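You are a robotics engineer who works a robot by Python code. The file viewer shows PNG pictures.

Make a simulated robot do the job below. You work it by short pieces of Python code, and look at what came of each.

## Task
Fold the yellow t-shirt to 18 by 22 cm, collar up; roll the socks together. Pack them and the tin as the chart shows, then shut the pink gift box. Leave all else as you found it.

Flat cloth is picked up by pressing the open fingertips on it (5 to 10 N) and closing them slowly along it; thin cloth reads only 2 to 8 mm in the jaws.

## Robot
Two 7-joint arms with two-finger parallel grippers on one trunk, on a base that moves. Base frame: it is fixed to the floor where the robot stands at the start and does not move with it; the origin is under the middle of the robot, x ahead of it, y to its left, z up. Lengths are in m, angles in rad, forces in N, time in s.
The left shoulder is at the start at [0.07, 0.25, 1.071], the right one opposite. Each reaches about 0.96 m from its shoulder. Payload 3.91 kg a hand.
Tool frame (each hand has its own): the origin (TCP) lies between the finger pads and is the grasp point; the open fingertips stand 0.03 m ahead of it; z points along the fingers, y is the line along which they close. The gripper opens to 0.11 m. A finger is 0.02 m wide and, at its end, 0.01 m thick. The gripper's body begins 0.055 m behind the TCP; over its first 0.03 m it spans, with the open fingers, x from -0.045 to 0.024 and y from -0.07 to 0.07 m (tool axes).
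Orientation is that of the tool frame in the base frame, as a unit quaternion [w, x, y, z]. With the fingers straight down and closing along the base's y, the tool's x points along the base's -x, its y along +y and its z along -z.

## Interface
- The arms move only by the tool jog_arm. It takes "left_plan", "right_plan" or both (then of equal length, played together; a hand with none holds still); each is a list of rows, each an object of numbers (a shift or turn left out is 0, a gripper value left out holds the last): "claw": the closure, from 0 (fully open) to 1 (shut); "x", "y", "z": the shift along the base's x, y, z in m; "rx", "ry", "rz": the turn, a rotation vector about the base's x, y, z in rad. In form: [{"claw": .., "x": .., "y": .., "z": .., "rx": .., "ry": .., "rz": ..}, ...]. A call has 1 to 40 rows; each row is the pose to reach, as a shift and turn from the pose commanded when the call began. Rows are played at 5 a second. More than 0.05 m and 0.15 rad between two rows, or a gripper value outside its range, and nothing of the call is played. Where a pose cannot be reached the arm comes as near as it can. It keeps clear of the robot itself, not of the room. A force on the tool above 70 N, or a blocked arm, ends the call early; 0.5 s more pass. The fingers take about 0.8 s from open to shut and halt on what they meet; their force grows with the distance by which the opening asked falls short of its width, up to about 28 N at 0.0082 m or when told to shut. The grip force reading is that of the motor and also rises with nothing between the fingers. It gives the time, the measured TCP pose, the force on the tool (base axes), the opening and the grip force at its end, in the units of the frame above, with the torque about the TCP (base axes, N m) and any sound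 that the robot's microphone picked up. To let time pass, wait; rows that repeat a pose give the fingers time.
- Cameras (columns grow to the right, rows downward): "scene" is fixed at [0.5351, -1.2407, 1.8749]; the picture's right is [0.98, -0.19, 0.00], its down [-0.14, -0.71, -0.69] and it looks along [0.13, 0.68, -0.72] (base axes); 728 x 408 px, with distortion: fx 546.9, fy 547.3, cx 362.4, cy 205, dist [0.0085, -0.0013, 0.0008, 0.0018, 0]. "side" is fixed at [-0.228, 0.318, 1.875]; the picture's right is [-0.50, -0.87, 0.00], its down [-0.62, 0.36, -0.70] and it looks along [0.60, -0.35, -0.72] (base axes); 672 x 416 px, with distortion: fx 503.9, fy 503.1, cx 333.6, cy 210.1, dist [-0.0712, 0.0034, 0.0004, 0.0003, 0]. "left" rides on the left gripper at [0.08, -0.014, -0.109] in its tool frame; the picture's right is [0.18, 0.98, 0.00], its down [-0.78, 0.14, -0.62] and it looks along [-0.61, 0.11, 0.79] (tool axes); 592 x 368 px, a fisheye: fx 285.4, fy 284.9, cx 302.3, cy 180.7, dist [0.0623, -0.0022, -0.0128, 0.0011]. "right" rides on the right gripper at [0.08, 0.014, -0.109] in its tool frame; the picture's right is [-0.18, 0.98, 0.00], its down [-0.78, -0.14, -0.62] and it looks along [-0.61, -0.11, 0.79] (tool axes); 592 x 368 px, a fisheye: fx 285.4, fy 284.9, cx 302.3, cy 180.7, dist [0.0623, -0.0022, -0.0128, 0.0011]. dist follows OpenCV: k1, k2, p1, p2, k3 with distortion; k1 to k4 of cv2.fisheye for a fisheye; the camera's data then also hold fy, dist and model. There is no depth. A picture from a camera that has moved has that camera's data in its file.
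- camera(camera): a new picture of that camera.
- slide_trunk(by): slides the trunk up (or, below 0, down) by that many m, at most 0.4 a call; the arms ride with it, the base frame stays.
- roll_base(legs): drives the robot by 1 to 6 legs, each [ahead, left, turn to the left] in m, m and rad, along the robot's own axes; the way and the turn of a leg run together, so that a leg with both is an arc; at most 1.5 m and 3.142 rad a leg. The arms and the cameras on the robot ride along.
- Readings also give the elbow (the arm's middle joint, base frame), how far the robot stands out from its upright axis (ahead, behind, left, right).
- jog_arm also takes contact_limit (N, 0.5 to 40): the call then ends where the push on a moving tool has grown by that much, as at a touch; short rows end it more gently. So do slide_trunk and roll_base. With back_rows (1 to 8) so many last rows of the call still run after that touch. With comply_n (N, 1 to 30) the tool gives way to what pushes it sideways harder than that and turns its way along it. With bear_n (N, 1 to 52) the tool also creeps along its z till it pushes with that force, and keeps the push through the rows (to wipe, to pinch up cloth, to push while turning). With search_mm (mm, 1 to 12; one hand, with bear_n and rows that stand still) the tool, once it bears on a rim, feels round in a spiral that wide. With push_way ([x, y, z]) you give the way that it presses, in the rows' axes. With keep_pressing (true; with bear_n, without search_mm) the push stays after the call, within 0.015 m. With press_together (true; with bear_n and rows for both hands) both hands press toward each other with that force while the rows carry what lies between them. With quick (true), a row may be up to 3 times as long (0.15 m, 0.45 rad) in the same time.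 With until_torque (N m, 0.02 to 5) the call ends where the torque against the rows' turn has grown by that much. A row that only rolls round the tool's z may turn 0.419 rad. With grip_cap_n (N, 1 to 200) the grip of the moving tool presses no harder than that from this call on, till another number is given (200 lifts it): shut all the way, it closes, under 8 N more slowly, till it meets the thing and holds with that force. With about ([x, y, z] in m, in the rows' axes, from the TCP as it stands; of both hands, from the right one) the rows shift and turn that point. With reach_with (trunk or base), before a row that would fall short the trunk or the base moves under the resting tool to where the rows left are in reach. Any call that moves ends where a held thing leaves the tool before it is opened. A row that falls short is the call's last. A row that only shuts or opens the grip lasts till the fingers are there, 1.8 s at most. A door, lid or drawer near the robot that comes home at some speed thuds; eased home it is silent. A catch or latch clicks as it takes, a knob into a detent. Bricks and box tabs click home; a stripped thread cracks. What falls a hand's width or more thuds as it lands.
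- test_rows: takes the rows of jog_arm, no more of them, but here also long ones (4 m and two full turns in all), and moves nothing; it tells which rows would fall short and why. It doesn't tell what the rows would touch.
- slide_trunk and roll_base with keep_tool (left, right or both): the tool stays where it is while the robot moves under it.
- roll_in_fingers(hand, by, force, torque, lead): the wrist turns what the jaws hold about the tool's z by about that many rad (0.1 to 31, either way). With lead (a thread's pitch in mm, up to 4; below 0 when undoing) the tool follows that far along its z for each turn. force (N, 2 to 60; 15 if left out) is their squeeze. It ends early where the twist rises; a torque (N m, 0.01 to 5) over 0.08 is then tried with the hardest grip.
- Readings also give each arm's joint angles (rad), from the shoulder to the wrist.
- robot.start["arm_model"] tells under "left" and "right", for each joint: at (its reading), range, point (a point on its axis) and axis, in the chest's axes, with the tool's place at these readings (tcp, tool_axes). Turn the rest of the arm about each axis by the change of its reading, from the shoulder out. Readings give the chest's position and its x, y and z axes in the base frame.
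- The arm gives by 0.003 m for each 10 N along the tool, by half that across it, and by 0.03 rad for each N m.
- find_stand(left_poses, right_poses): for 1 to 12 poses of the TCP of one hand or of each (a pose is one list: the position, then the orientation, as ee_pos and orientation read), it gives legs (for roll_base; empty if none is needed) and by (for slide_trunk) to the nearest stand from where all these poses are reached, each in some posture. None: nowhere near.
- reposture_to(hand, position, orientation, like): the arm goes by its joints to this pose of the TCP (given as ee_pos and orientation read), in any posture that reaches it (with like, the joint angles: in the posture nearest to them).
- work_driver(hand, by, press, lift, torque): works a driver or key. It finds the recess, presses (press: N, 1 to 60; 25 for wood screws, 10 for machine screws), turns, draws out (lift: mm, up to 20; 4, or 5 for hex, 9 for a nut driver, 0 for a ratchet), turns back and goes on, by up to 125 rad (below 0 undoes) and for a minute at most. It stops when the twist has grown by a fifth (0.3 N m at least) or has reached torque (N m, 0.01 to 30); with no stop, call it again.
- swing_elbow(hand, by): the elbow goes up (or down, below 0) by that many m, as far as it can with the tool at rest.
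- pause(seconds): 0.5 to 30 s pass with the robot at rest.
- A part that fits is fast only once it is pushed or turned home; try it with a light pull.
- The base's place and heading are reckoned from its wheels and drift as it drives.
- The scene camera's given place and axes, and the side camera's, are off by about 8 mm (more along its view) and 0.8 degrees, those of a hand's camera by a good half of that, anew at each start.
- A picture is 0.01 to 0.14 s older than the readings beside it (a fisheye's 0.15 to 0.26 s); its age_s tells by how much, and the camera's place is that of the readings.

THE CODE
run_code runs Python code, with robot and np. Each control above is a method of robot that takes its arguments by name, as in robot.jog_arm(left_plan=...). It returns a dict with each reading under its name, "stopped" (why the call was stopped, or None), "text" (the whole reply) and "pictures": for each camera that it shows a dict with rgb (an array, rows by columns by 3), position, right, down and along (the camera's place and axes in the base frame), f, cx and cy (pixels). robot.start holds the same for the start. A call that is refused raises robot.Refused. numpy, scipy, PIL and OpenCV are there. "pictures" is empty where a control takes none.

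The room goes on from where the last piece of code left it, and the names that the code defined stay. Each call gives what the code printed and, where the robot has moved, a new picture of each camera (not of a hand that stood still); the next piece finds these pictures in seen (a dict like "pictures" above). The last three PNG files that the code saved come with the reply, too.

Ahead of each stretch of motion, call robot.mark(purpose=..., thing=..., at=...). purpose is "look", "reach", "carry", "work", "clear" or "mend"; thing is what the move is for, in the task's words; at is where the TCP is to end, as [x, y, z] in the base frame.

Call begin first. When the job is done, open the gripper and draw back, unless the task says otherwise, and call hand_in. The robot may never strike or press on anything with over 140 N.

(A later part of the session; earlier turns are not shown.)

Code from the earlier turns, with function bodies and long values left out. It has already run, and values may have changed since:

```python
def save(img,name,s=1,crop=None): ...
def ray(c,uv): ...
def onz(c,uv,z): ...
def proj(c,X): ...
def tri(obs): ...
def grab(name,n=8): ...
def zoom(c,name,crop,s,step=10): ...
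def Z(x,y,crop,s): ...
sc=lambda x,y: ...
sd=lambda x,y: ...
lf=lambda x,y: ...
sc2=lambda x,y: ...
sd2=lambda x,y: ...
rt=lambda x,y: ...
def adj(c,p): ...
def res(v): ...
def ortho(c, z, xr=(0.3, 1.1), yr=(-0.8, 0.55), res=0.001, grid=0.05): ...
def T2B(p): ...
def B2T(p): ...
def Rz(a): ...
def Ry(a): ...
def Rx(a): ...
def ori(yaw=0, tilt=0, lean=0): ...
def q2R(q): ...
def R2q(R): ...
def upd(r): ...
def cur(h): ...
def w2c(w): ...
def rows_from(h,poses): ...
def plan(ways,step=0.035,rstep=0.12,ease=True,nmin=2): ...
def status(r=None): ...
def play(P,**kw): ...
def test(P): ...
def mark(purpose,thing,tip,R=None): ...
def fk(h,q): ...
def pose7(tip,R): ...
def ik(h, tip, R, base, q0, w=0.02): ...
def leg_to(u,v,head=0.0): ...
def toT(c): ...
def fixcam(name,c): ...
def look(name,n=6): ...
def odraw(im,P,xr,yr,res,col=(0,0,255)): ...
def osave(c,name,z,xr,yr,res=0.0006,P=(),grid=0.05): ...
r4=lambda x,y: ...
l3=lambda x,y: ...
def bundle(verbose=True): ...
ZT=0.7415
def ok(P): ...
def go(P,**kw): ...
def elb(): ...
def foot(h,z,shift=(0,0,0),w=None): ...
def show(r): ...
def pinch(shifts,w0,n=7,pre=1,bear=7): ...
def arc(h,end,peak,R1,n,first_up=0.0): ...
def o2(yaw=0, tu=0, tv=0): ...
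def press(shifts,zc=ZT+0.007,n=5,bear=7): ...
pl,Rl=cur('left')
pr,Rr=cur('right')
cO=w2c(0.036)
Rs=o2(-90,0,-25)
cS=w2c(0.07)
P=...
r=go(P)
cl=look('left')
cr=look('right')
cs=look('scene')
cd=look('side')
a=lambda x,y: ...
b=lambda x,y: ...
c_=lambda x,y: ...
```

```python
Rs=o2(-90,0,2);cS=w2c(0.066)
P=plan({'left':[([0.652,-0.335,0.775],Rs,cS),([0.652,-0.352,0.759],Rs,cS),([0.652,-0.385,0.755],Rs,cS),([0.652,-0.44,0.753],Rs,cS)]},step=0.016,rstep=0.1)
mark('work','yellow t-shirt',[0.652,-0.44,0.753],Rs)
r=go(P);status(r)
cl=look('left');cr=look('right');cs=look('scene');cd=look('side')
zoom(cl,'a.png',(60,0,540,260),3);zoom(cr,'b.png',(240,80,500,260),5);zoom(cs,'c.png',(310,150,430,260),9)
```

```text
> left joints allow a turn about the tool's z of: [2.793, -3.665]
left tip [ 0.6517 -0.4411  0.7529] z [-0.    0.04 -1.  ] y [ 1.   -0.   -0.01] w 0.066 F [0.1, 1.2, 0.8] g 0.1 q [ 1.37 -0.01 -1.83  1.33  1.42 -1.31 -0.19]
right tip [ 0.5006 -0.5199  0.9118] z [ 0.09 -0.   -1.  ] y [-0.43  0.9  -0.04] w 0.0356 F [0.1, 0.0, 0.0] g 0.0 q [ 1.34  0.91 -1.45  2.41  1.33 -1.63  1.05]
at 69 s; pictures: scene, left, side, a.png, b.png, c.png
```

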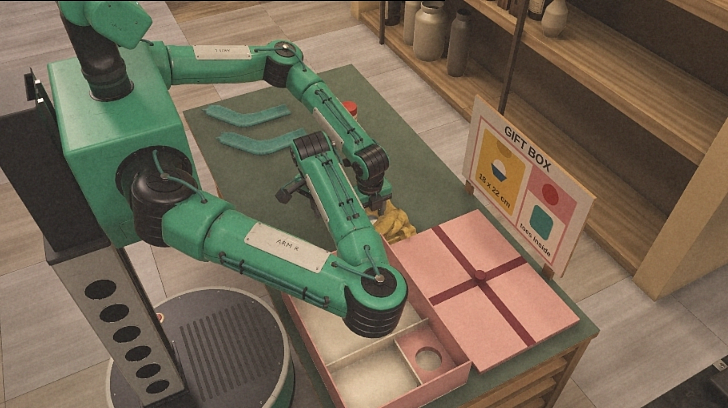

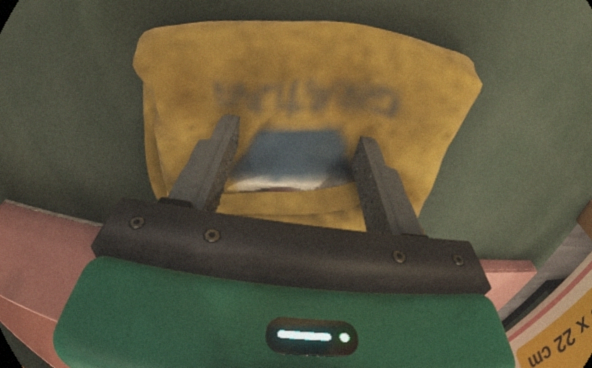

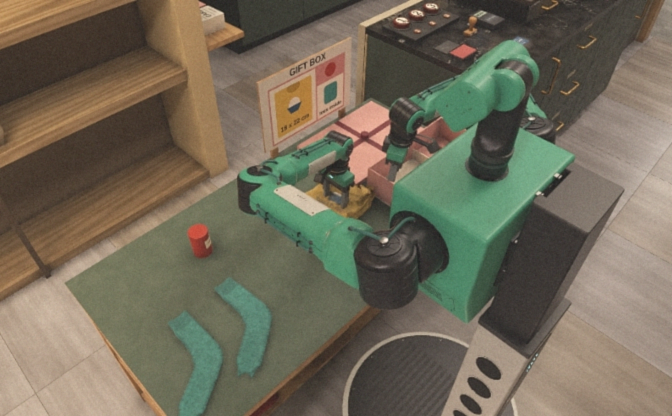

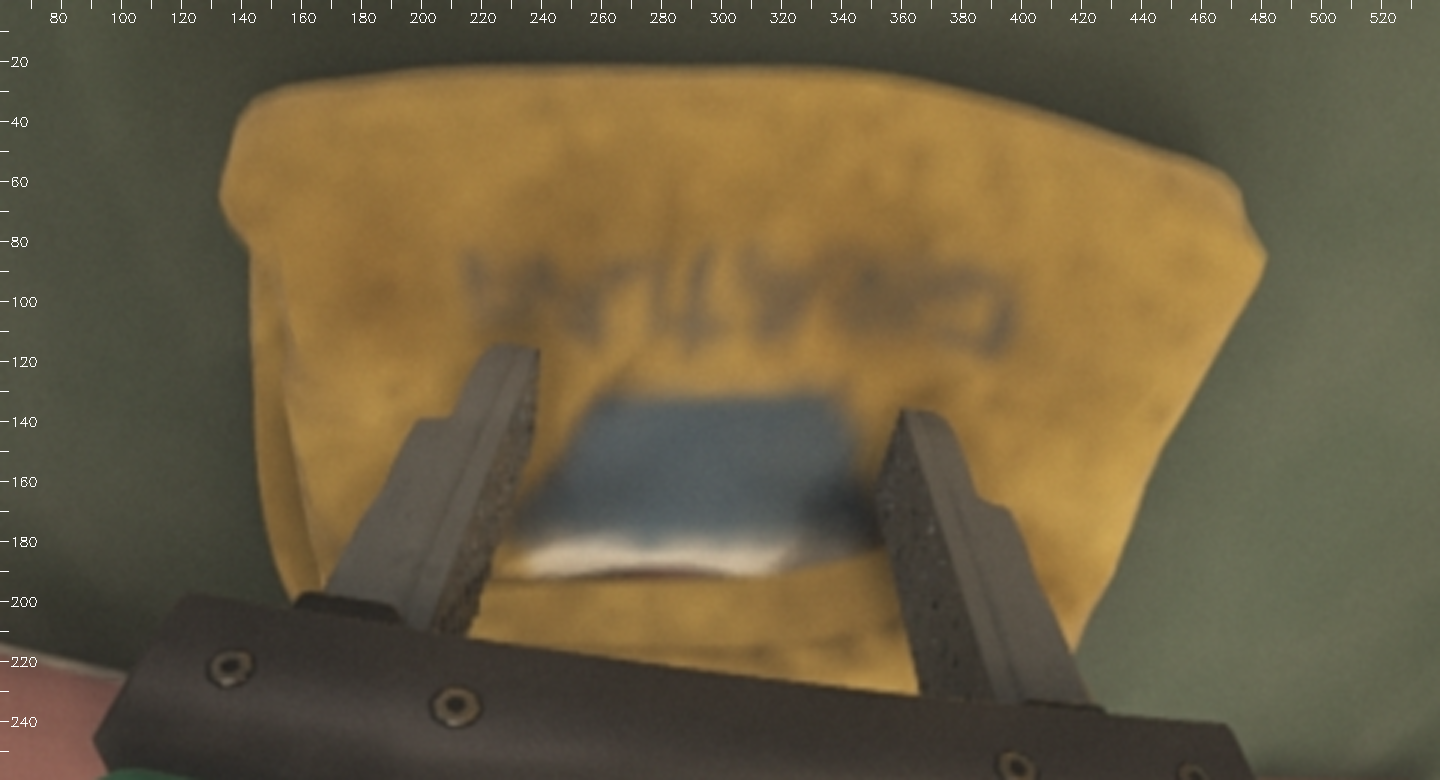

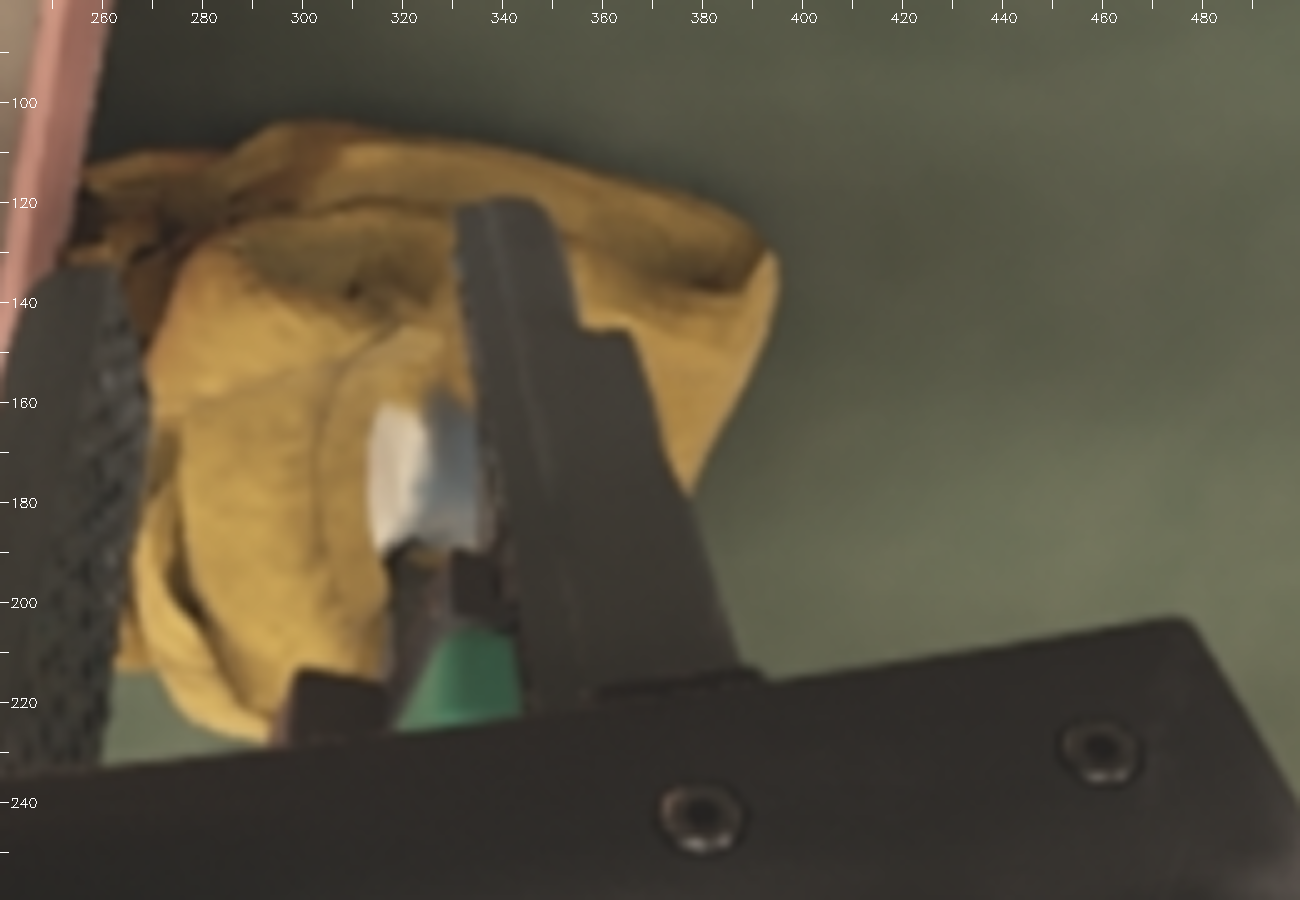

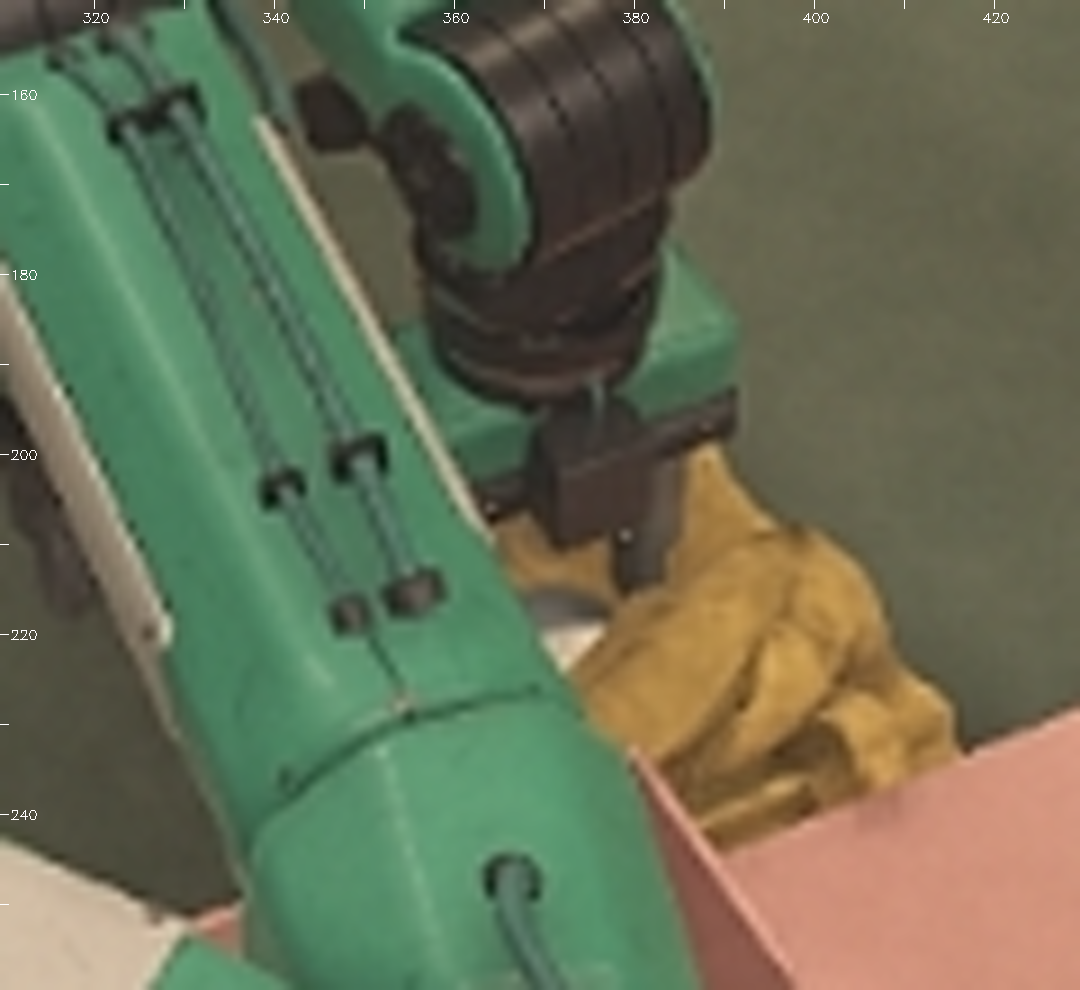

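```python
P=plan({'left':[([0.652,-0.315,0.753],Rs,cS)]},step=0.02)
mark('mend','yellow t-shirt',[0.652,-0.315,0.753],Rs)
r=go(P);status(r)
cl=look('left');cr=look('right');cs=look('scene');cd=look('side')
osave(cl,'a.png',ZT+.02,(0.5,0.85),(-0.52,-0.16),0.0004,grid=.02);zoom(cr,'b.png',(240,80,540,260),5);zoom(cs,'c.png',(300,130,440,260),8)
```

```text
> left joints allow a turn about the tool's z of: [2.793, -3.316]
left tip [ 0.6518 -0.3146  0.753 ] z [ 0.01  0.03 -1.  ] y [ 1.   -0.    0.01] w 0.066 F [0.4, -0.2, 0.5] g 0.1 q [ 1.4   0.3  -1.86  1.6   1.37 -1.27 -0.21]
right tip [ 0.5006 -0.5197  0.9118] z [ 0.09 -0.   -1.  ] y [-0.42  0.91 -0.04] w 0.0356 F [0.1, 0.2, 0.0] g 0.0 q [ 1.34  0.91 -1.45  2.41  1.34 -1.63  1.05]
at 71 s; pictures: scene, left, side, a.png, b.png, c.png
```

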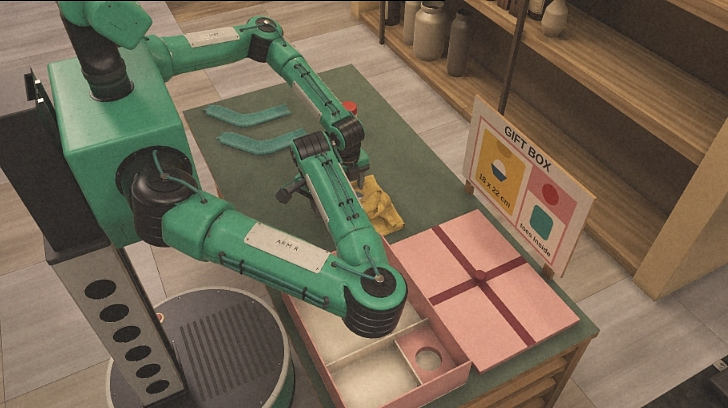

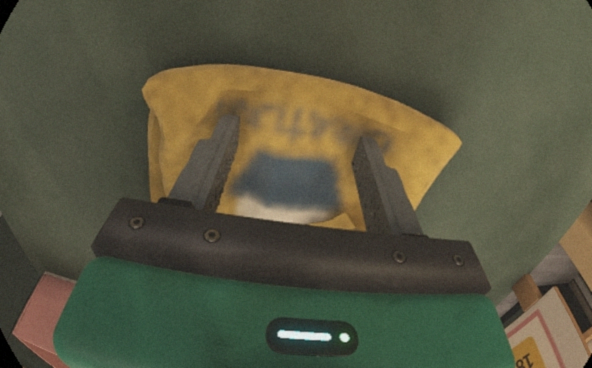

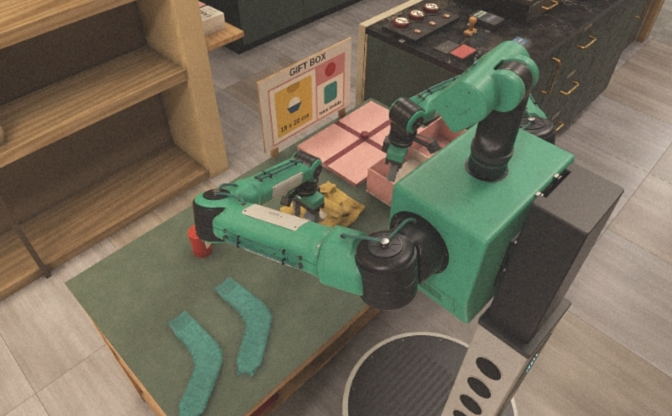

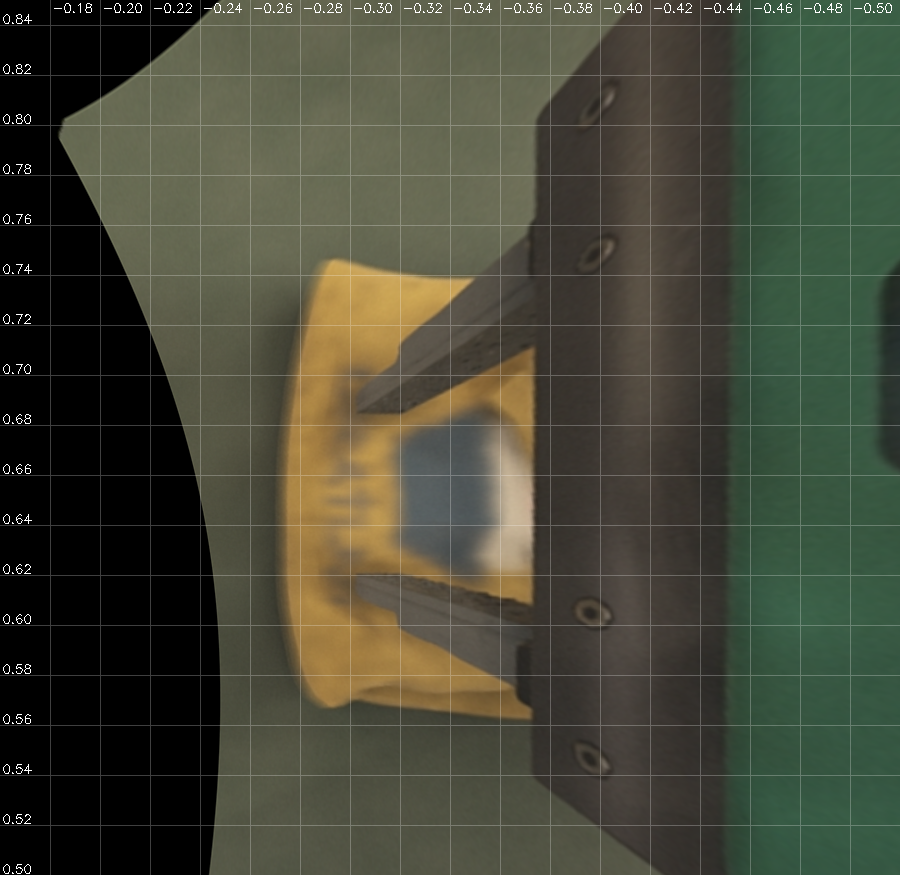

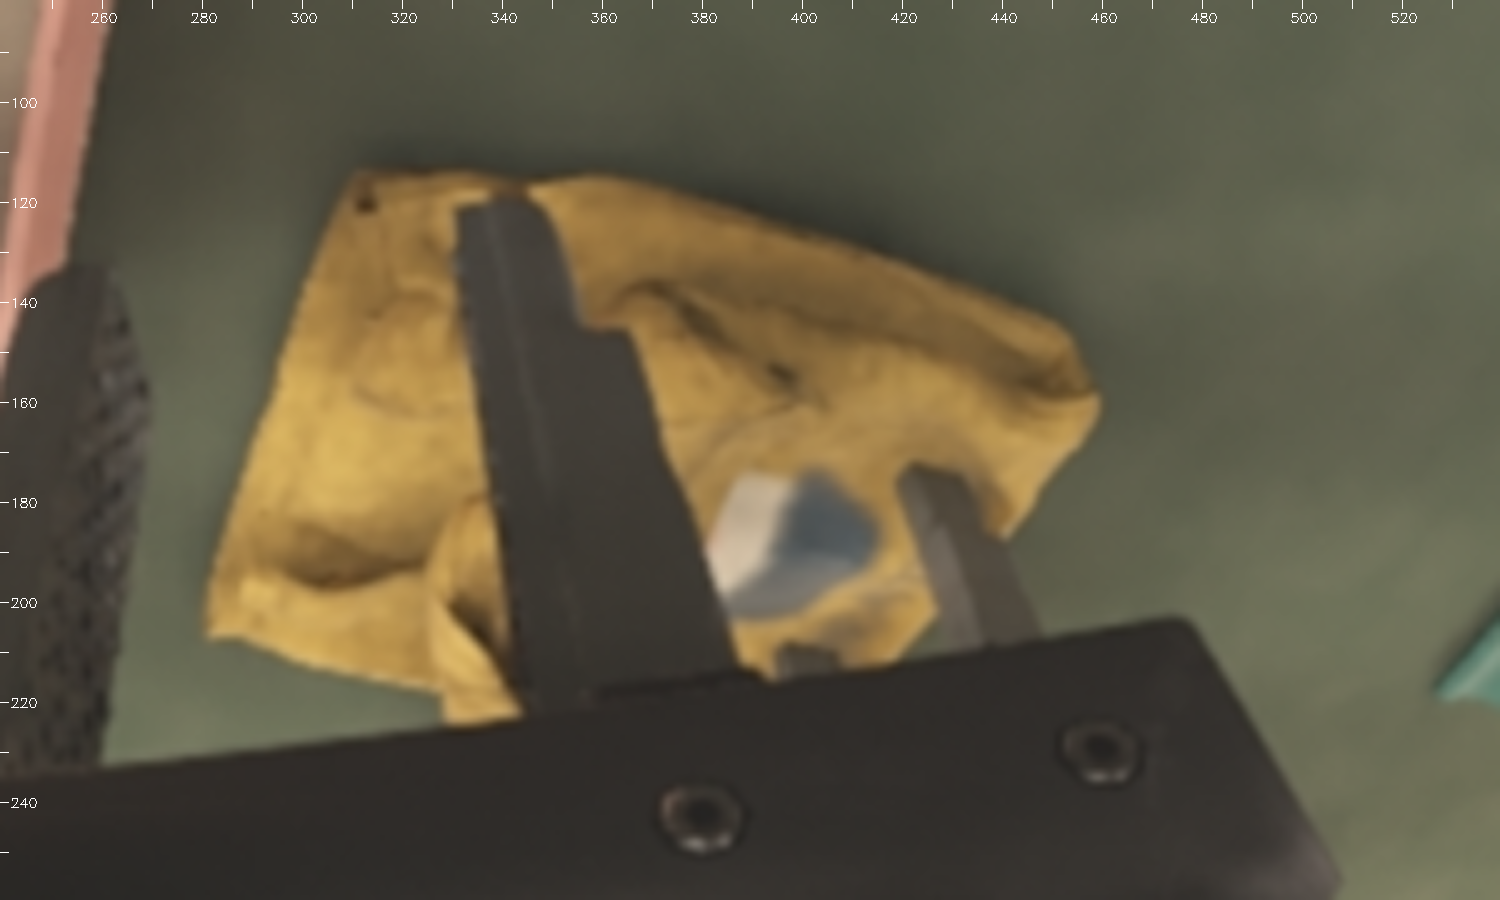

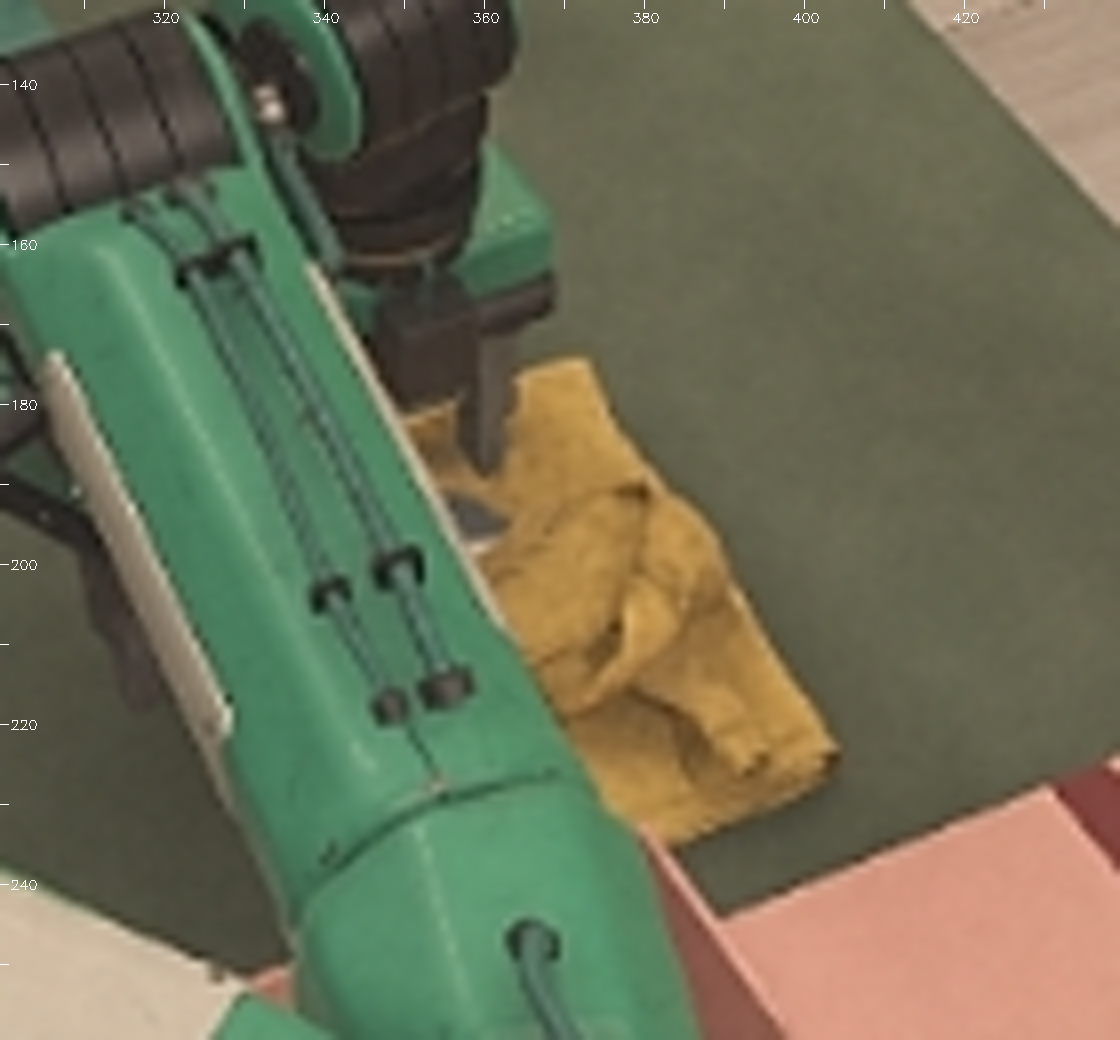

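```python
Rp=o2(-90,0,-40);Rs=o2(90,0,4);cS=w2c(0.066)
P=plan({'left':[([0.652,-0.311,0.756],o2(-90,0,-25),cS),([0.652,-0.308,0.757],Rp,cS),([0.652,-0.308,0.756],Rp,cS)],
        'right':[([0.56,-0.50,0.89],o2(55,3,3),cS),([0.64,-0.42,0.83],o2(88,0,6),cS),([0.650,-0.362,0.785],Rs,cS)]},step=0.035,rstep=0.12)
mark('mend','yellow t-shirt',[0.650,-0.362,0.785],Rs)
r=go(P);status(r);elb()
if r:
    p,R=cur('left');r=play({'left':[(p+[0,0.0,-0.003],R,None)]*4},bear_n=5,keep_pressing=True,push_way=[0,0,-1]);show(r);status(r)
cl=look('left');cr=look('right');cs=look('scene');cd=look('side')
osave(cr,'a.png',ZT+.02,(0.5,0.85),(-0.54,-0.22),0.0004,grid=.02,P=foot('right',0.76));zoom(cl,'b.png',(60,0,540,260),3);zoom(cr,'c.png',(60,0,540,260),3)
```

```text
> left joints allow a turn about the tool's z of: [2.269, -4.538]
  > right joints allow a turn about the tool's z of: [3.665, -2.618]
left tip [ 0.6521 -0.3071  0.756 ] z [-0.   -0.64 -0.77] y [ 1.    0.   -0.01] w 0.066 F [0.2, -0.2, 1.8] g 0.0 q [ 1.13  0.65 -1.61  1.69  1.62 -0.73 -0.72]
right tip [ 0.6502 -0.3614  0.785 ] z [-0.    0.07 -1.  ] y [-1. -0.  0.] w 0.0655 F [0.2, 0.1, -0.1] g 0.0 q [ 1.26  0.42 -1.6   1.69  1.28 -1.38 -0.28]
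elbows [0.4749 0.1444 1.029 ] [ 0.531  -0.7233  1.056 ] chest z 1.1715
left tip [ 0.6525 -0.3076  0.7525] z [-0.   -0.64 -0.77] y [ 1.  0. -0.] w 0.066 F [0.5, 0.1, 5.1] g 0.2 q [ 1.12  0.64 -1.61  1.68  1.62 -0.72 -0.72]
right tip [ 0.6502 -0.3615  0.785 ] z [-0.    0.07 -1.  ] y [-1.  0.  0.] w 0.0655 F [0.2, 0.0, 0.0] g 0.1 q [ 1.26  0.42 -1.6   1.69  1.28 -1.38 -0.28]
at 76 s; pictures: scene, right, left, side, a.png, b.png, c.png
```

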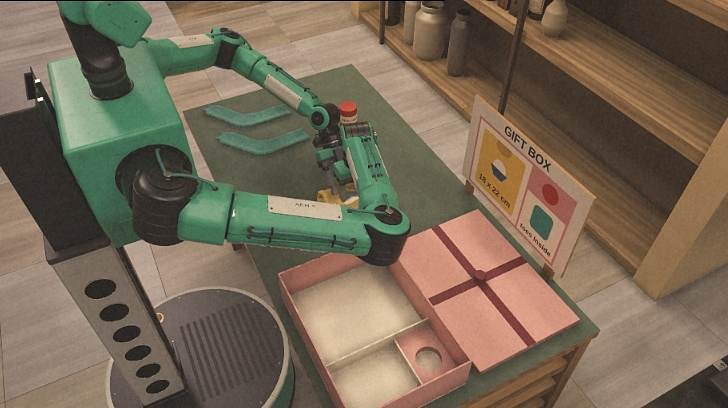

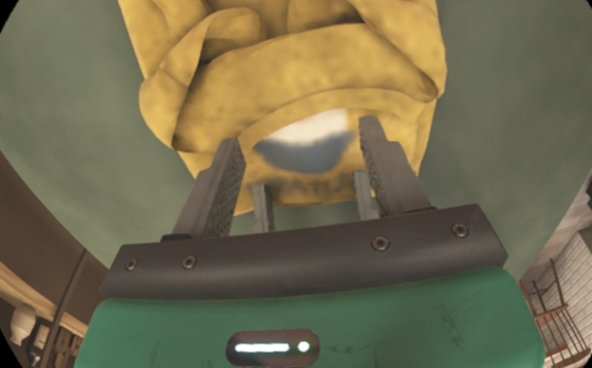

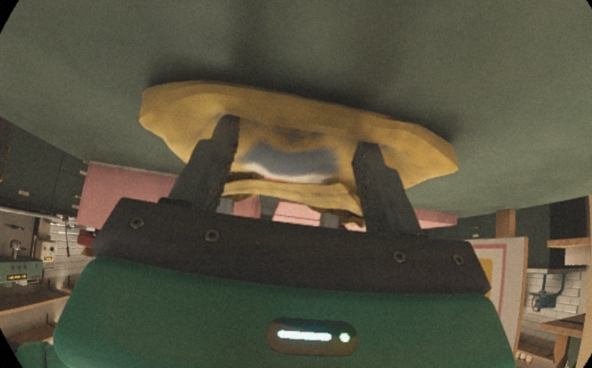

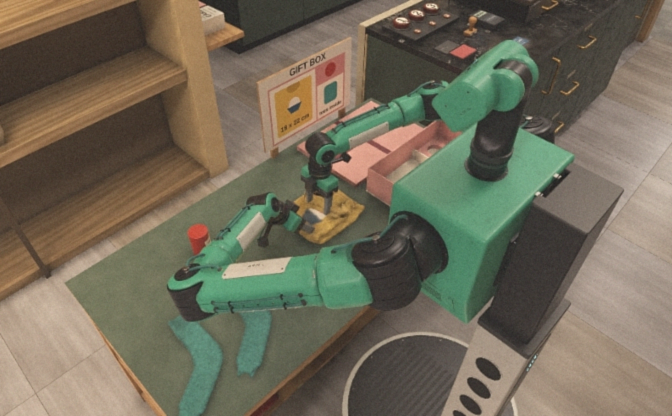

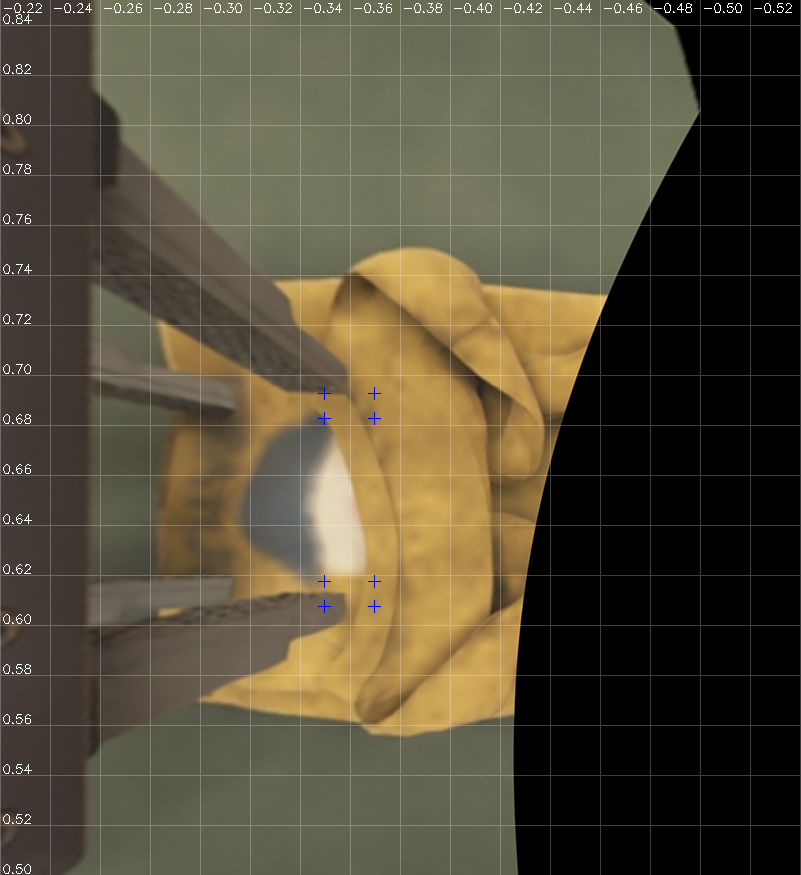

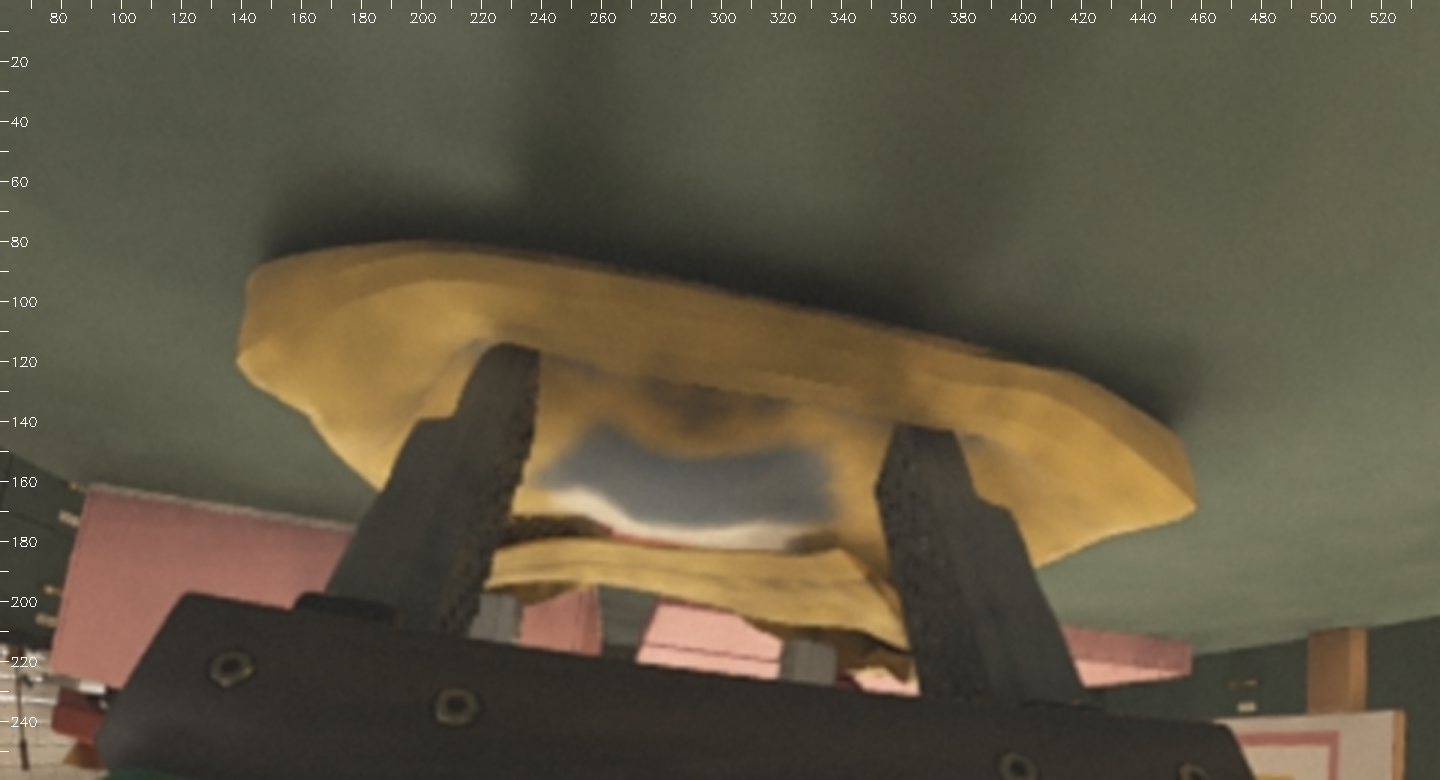

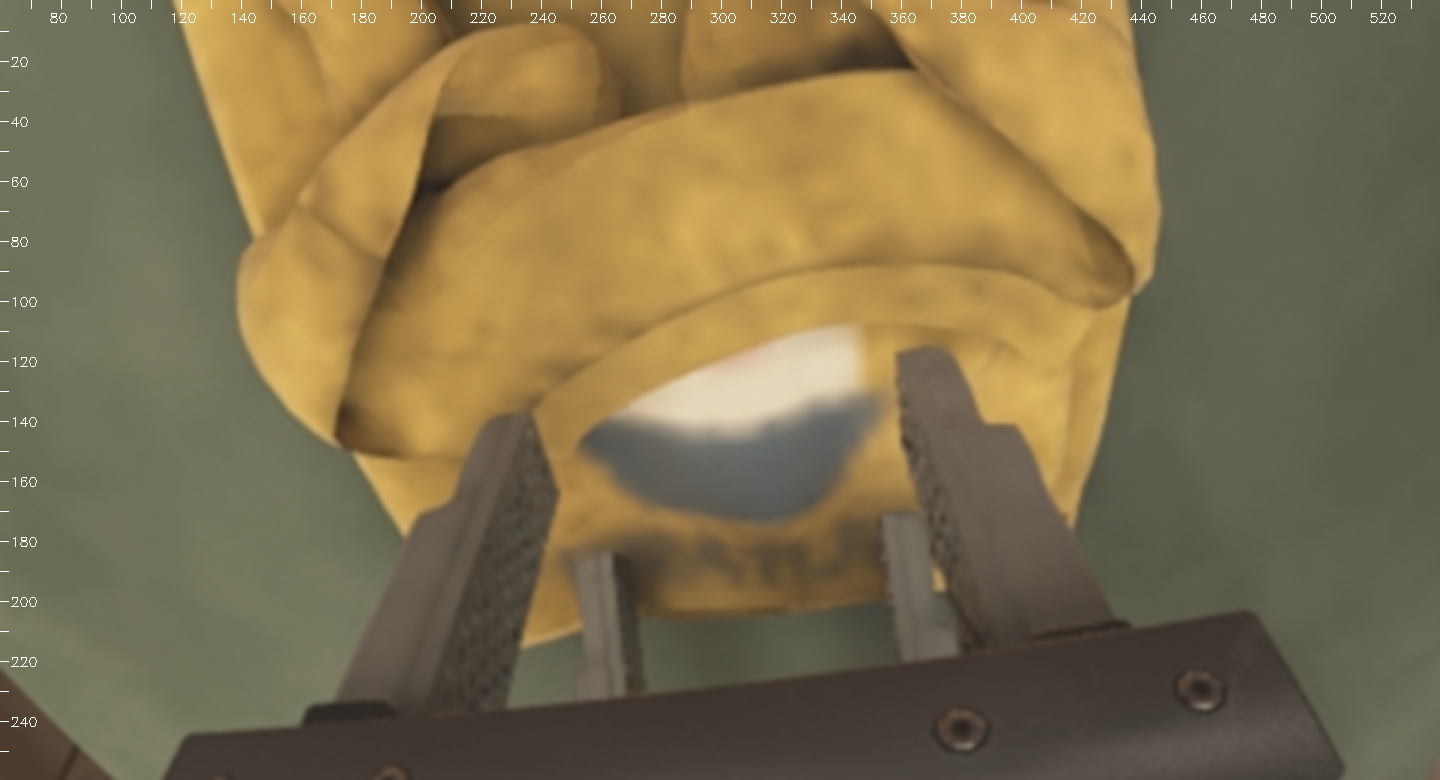

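```python
R1=o2(90,0,14);R2=o2(90,0,0)
P=plan({'right':[([0.650,-0.343,0.779],R1,cS),([0.650,-0.339,0.764],R1,cS),([0.650,-0.358,0.759],R1,cS),([0.650,-0.41,0.759],o2(90,0,10),cS),([0.650,-0.455,0.759],o2(90,0,3),cS)]},step=0.014,rstep=0.1)
mark('work','yellow t-shirt',[0.650,-0.455,0.759],R2)
r=go(P);status(r)
cl=look('left');cr=look('right');cs=look('scene');cd=look('side')
osave(cr,'a.png',ZT+.02,(0.5,0.85),(-0.57,-0.22),0.0004,grid=.02);zoom(cl,'b.png',(60,0,540,260),3);zoom(cd,'c.png',(270,155,385,255),9)
```

```text
> right joints allow a turn about the tool's z of: [3.491, -2.618]
left tip [ 0.6525 -0.3078  0.7525] z [-0.   -0.64 -0.77] y [ 1.    0.   -0.01] w 0.066 F [0.4, 0.5, 4.4] g 0.1 q [ 1.12  0.64 -1.61  1.68  1.62 -0.73 -0.72]
right tip [ 0.6496 -0.4563  0.7591] z [-0.01  0.05 -1.  ] y [-1.   -0.    0.01] w 0.0655 F [0.1, 0.1, -0.1] g 0.0 q [ 1.23  0.61 -1.62  1.76  1.27 -1.34 -0.4 ]
at 79 s; pictures: scene, right, side, a.png, b.png, c.png
```

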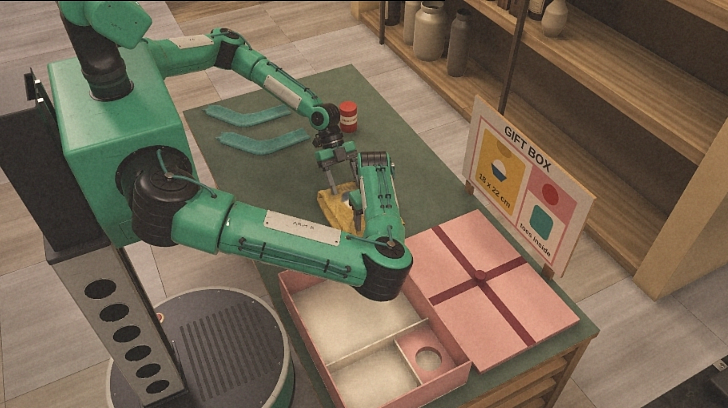

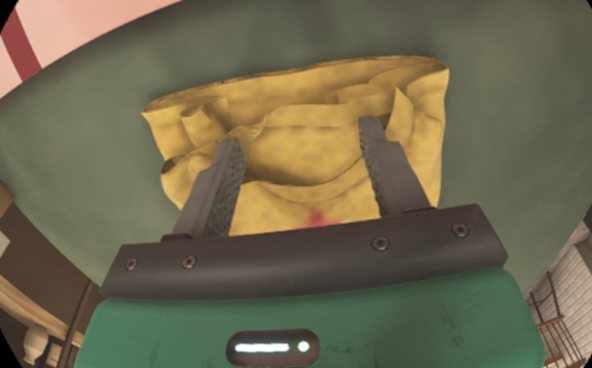

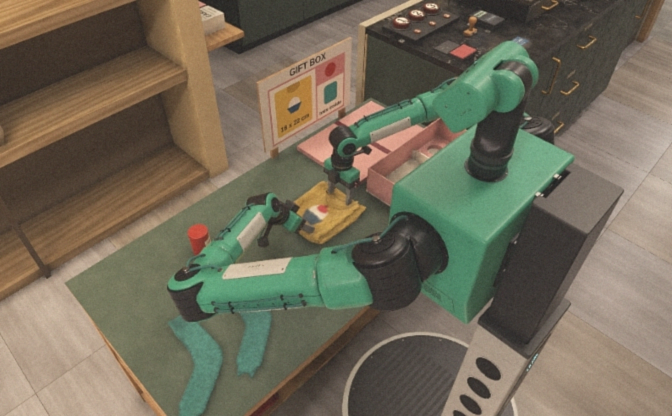

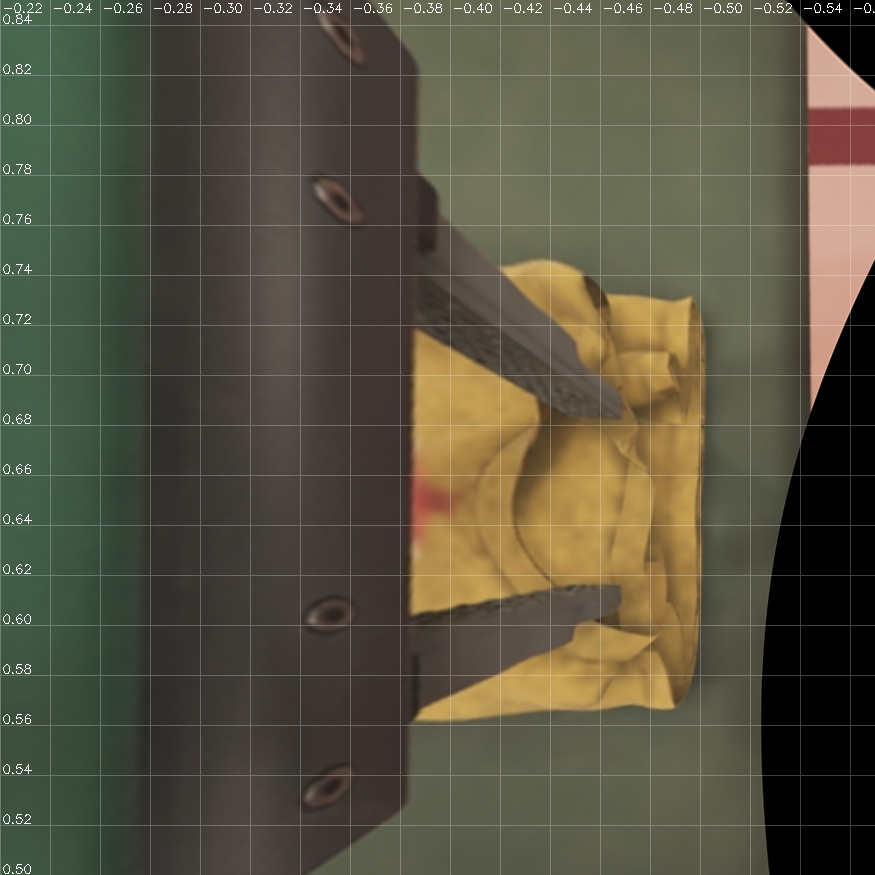

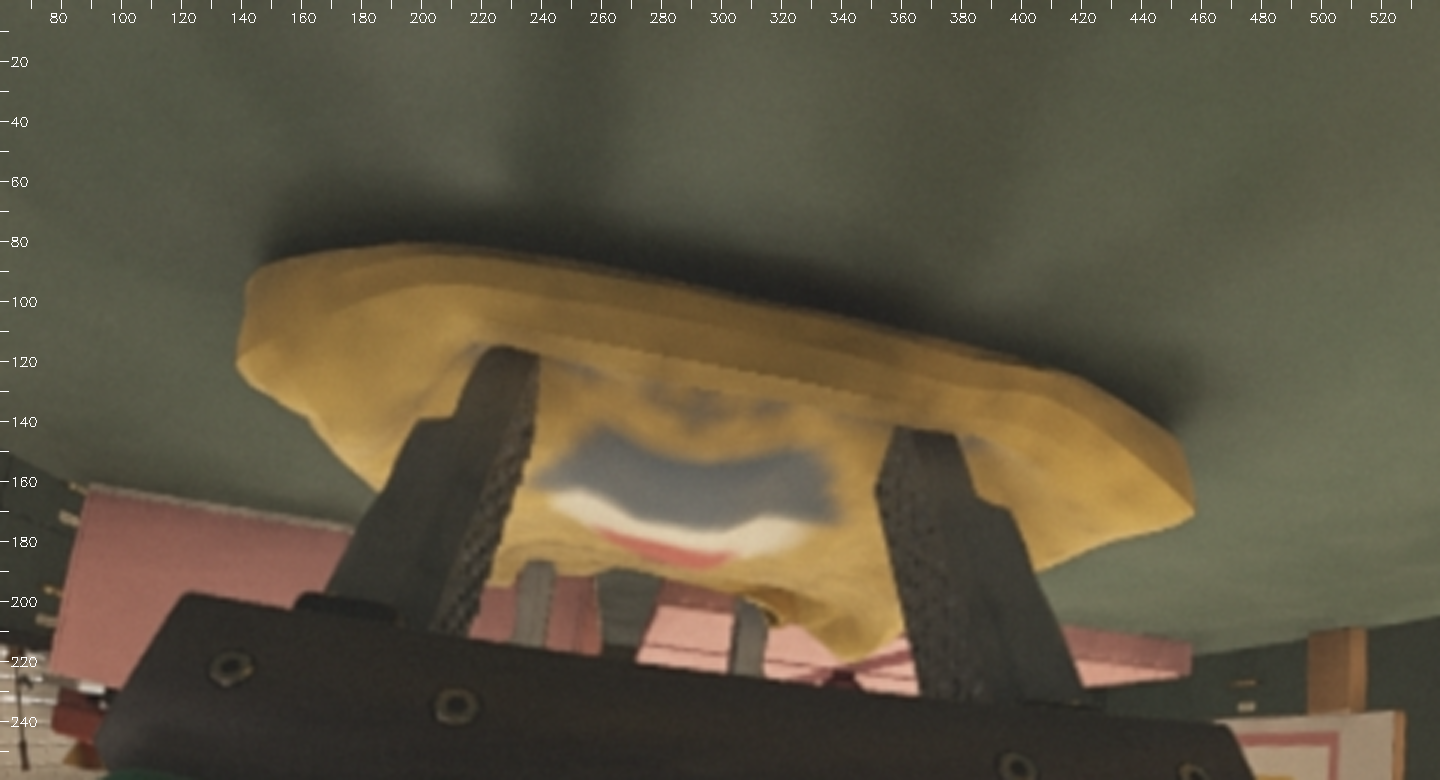

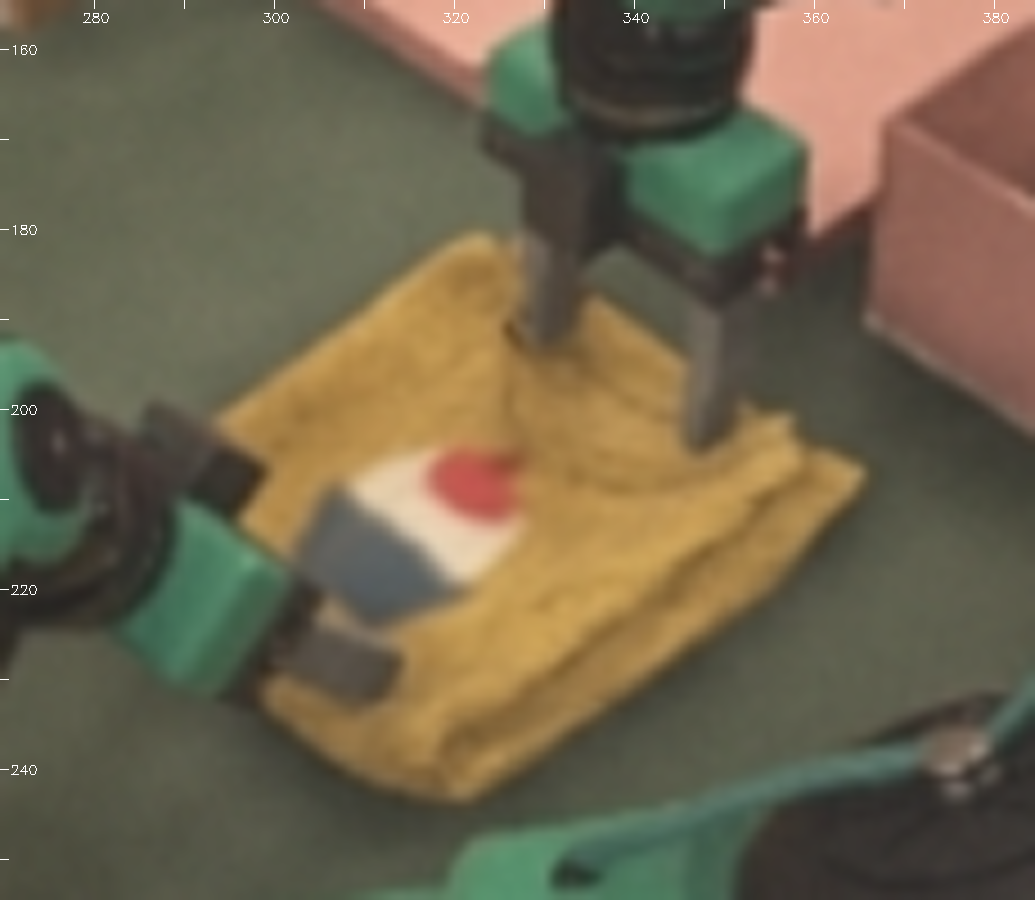

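```python
P=plan({'right':[([0.651,-0.478,0.757],o2(90,0,-2),w2c(0.085)),([0.652,-0.508,0.757],o2(90,0,-8),w2c(0.10)),([0.652,-0.513,0.79],o2(90,0,-8),w2c(0.10))]},step=0.016,rstep=0.1)
mark('work','yellow t-shirt',[0.652,-0.513,0.79],R2)
r=go(P);status(r)
P=plan({'left':[([0.652,-0.295,0.79],Rp,cS),([0.64,-0.24,0.88],o2(-80,0,-18),cS)],
        'right':[([0.645,-0.50,0.85],o2(85,0,-4),None),([0.60,-0.50,0.92],o2(70,0,0),None)]},step=0.04)
mark('clear','yellow t-shirt',[0.60,-0.50,0.92])
r=go(P);status(r);elb()
cl=look('left');cr=look('right');cs=look('scene');cd=look('side')
osave(cl,'a.png',ZT+.012,(0.5,0.85),(-0.57,-0.22),0.0004,grid=.02);osave(cd,'b.png',ZT+.012,(0.5,0.85),(-0.57,-0.22),0.0004,grid=.02);osave(cr,'c.png',ZT+.012,(0.5,0.85),(-0.57,-0.22),0.0004,grid=.02)
```

```text
> right joints allow a turn about the tool's z of: [3.491, -2.618]
left tip [ 0.6524 -0.3076  0.7523] z [-0.   -0.64 -0.77] y [ 1.    0.   -0.01] w 0.066 F [0.2, 0.9, 5.2] g 0.0 q [ 1.12  0.64 -1.61  1.68  1.62 -0.72 -0.72]
right tip [ 0.652  -0.5126  0.7892] z [ 0.01 -0.14 -0.99] y [-1.   -0.   -0.01] w 0.0996 F [0.2, 0.1, 0.1] g 0.1 q [ 1.32  0.65 -1.67  1.8   1.25 -1.5  -0.38]
  > left joints allow a turn about the tool's z of: [2.618, -3.142]
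  > right joints allow a turn about the tool's z of: [2.967, -2.967]
left tip [ 0.6395 -0.2401  0.878 ] z [ 0.   -0.31 -0.95] y [ 0.99  0.16 -0.05] w 0.066 F [0.2, 0.3, 0.5] g 0.0 q [ 1.46  0.71 -1.65  1.91  1.55 -1.16 -0.22]
right tip [ 0.6004 -0.4998  0.9205] z [ 0. -0. -1.] y [-0.94  0.34 -0.  ] w 0.0996 F [0.0, 0.5, 0.3] g 0.1 q [ 1.44  0.77 -1.49  2.06  1.48 -1.6   0.06]
elbows [0.4893 0.1663 1.135 ] [ 0.4724 -0.8451  1.133 ] chest z 1.1708
at 83 s; pictures: scene, right, left, side, a.png, b.png, c.png
```

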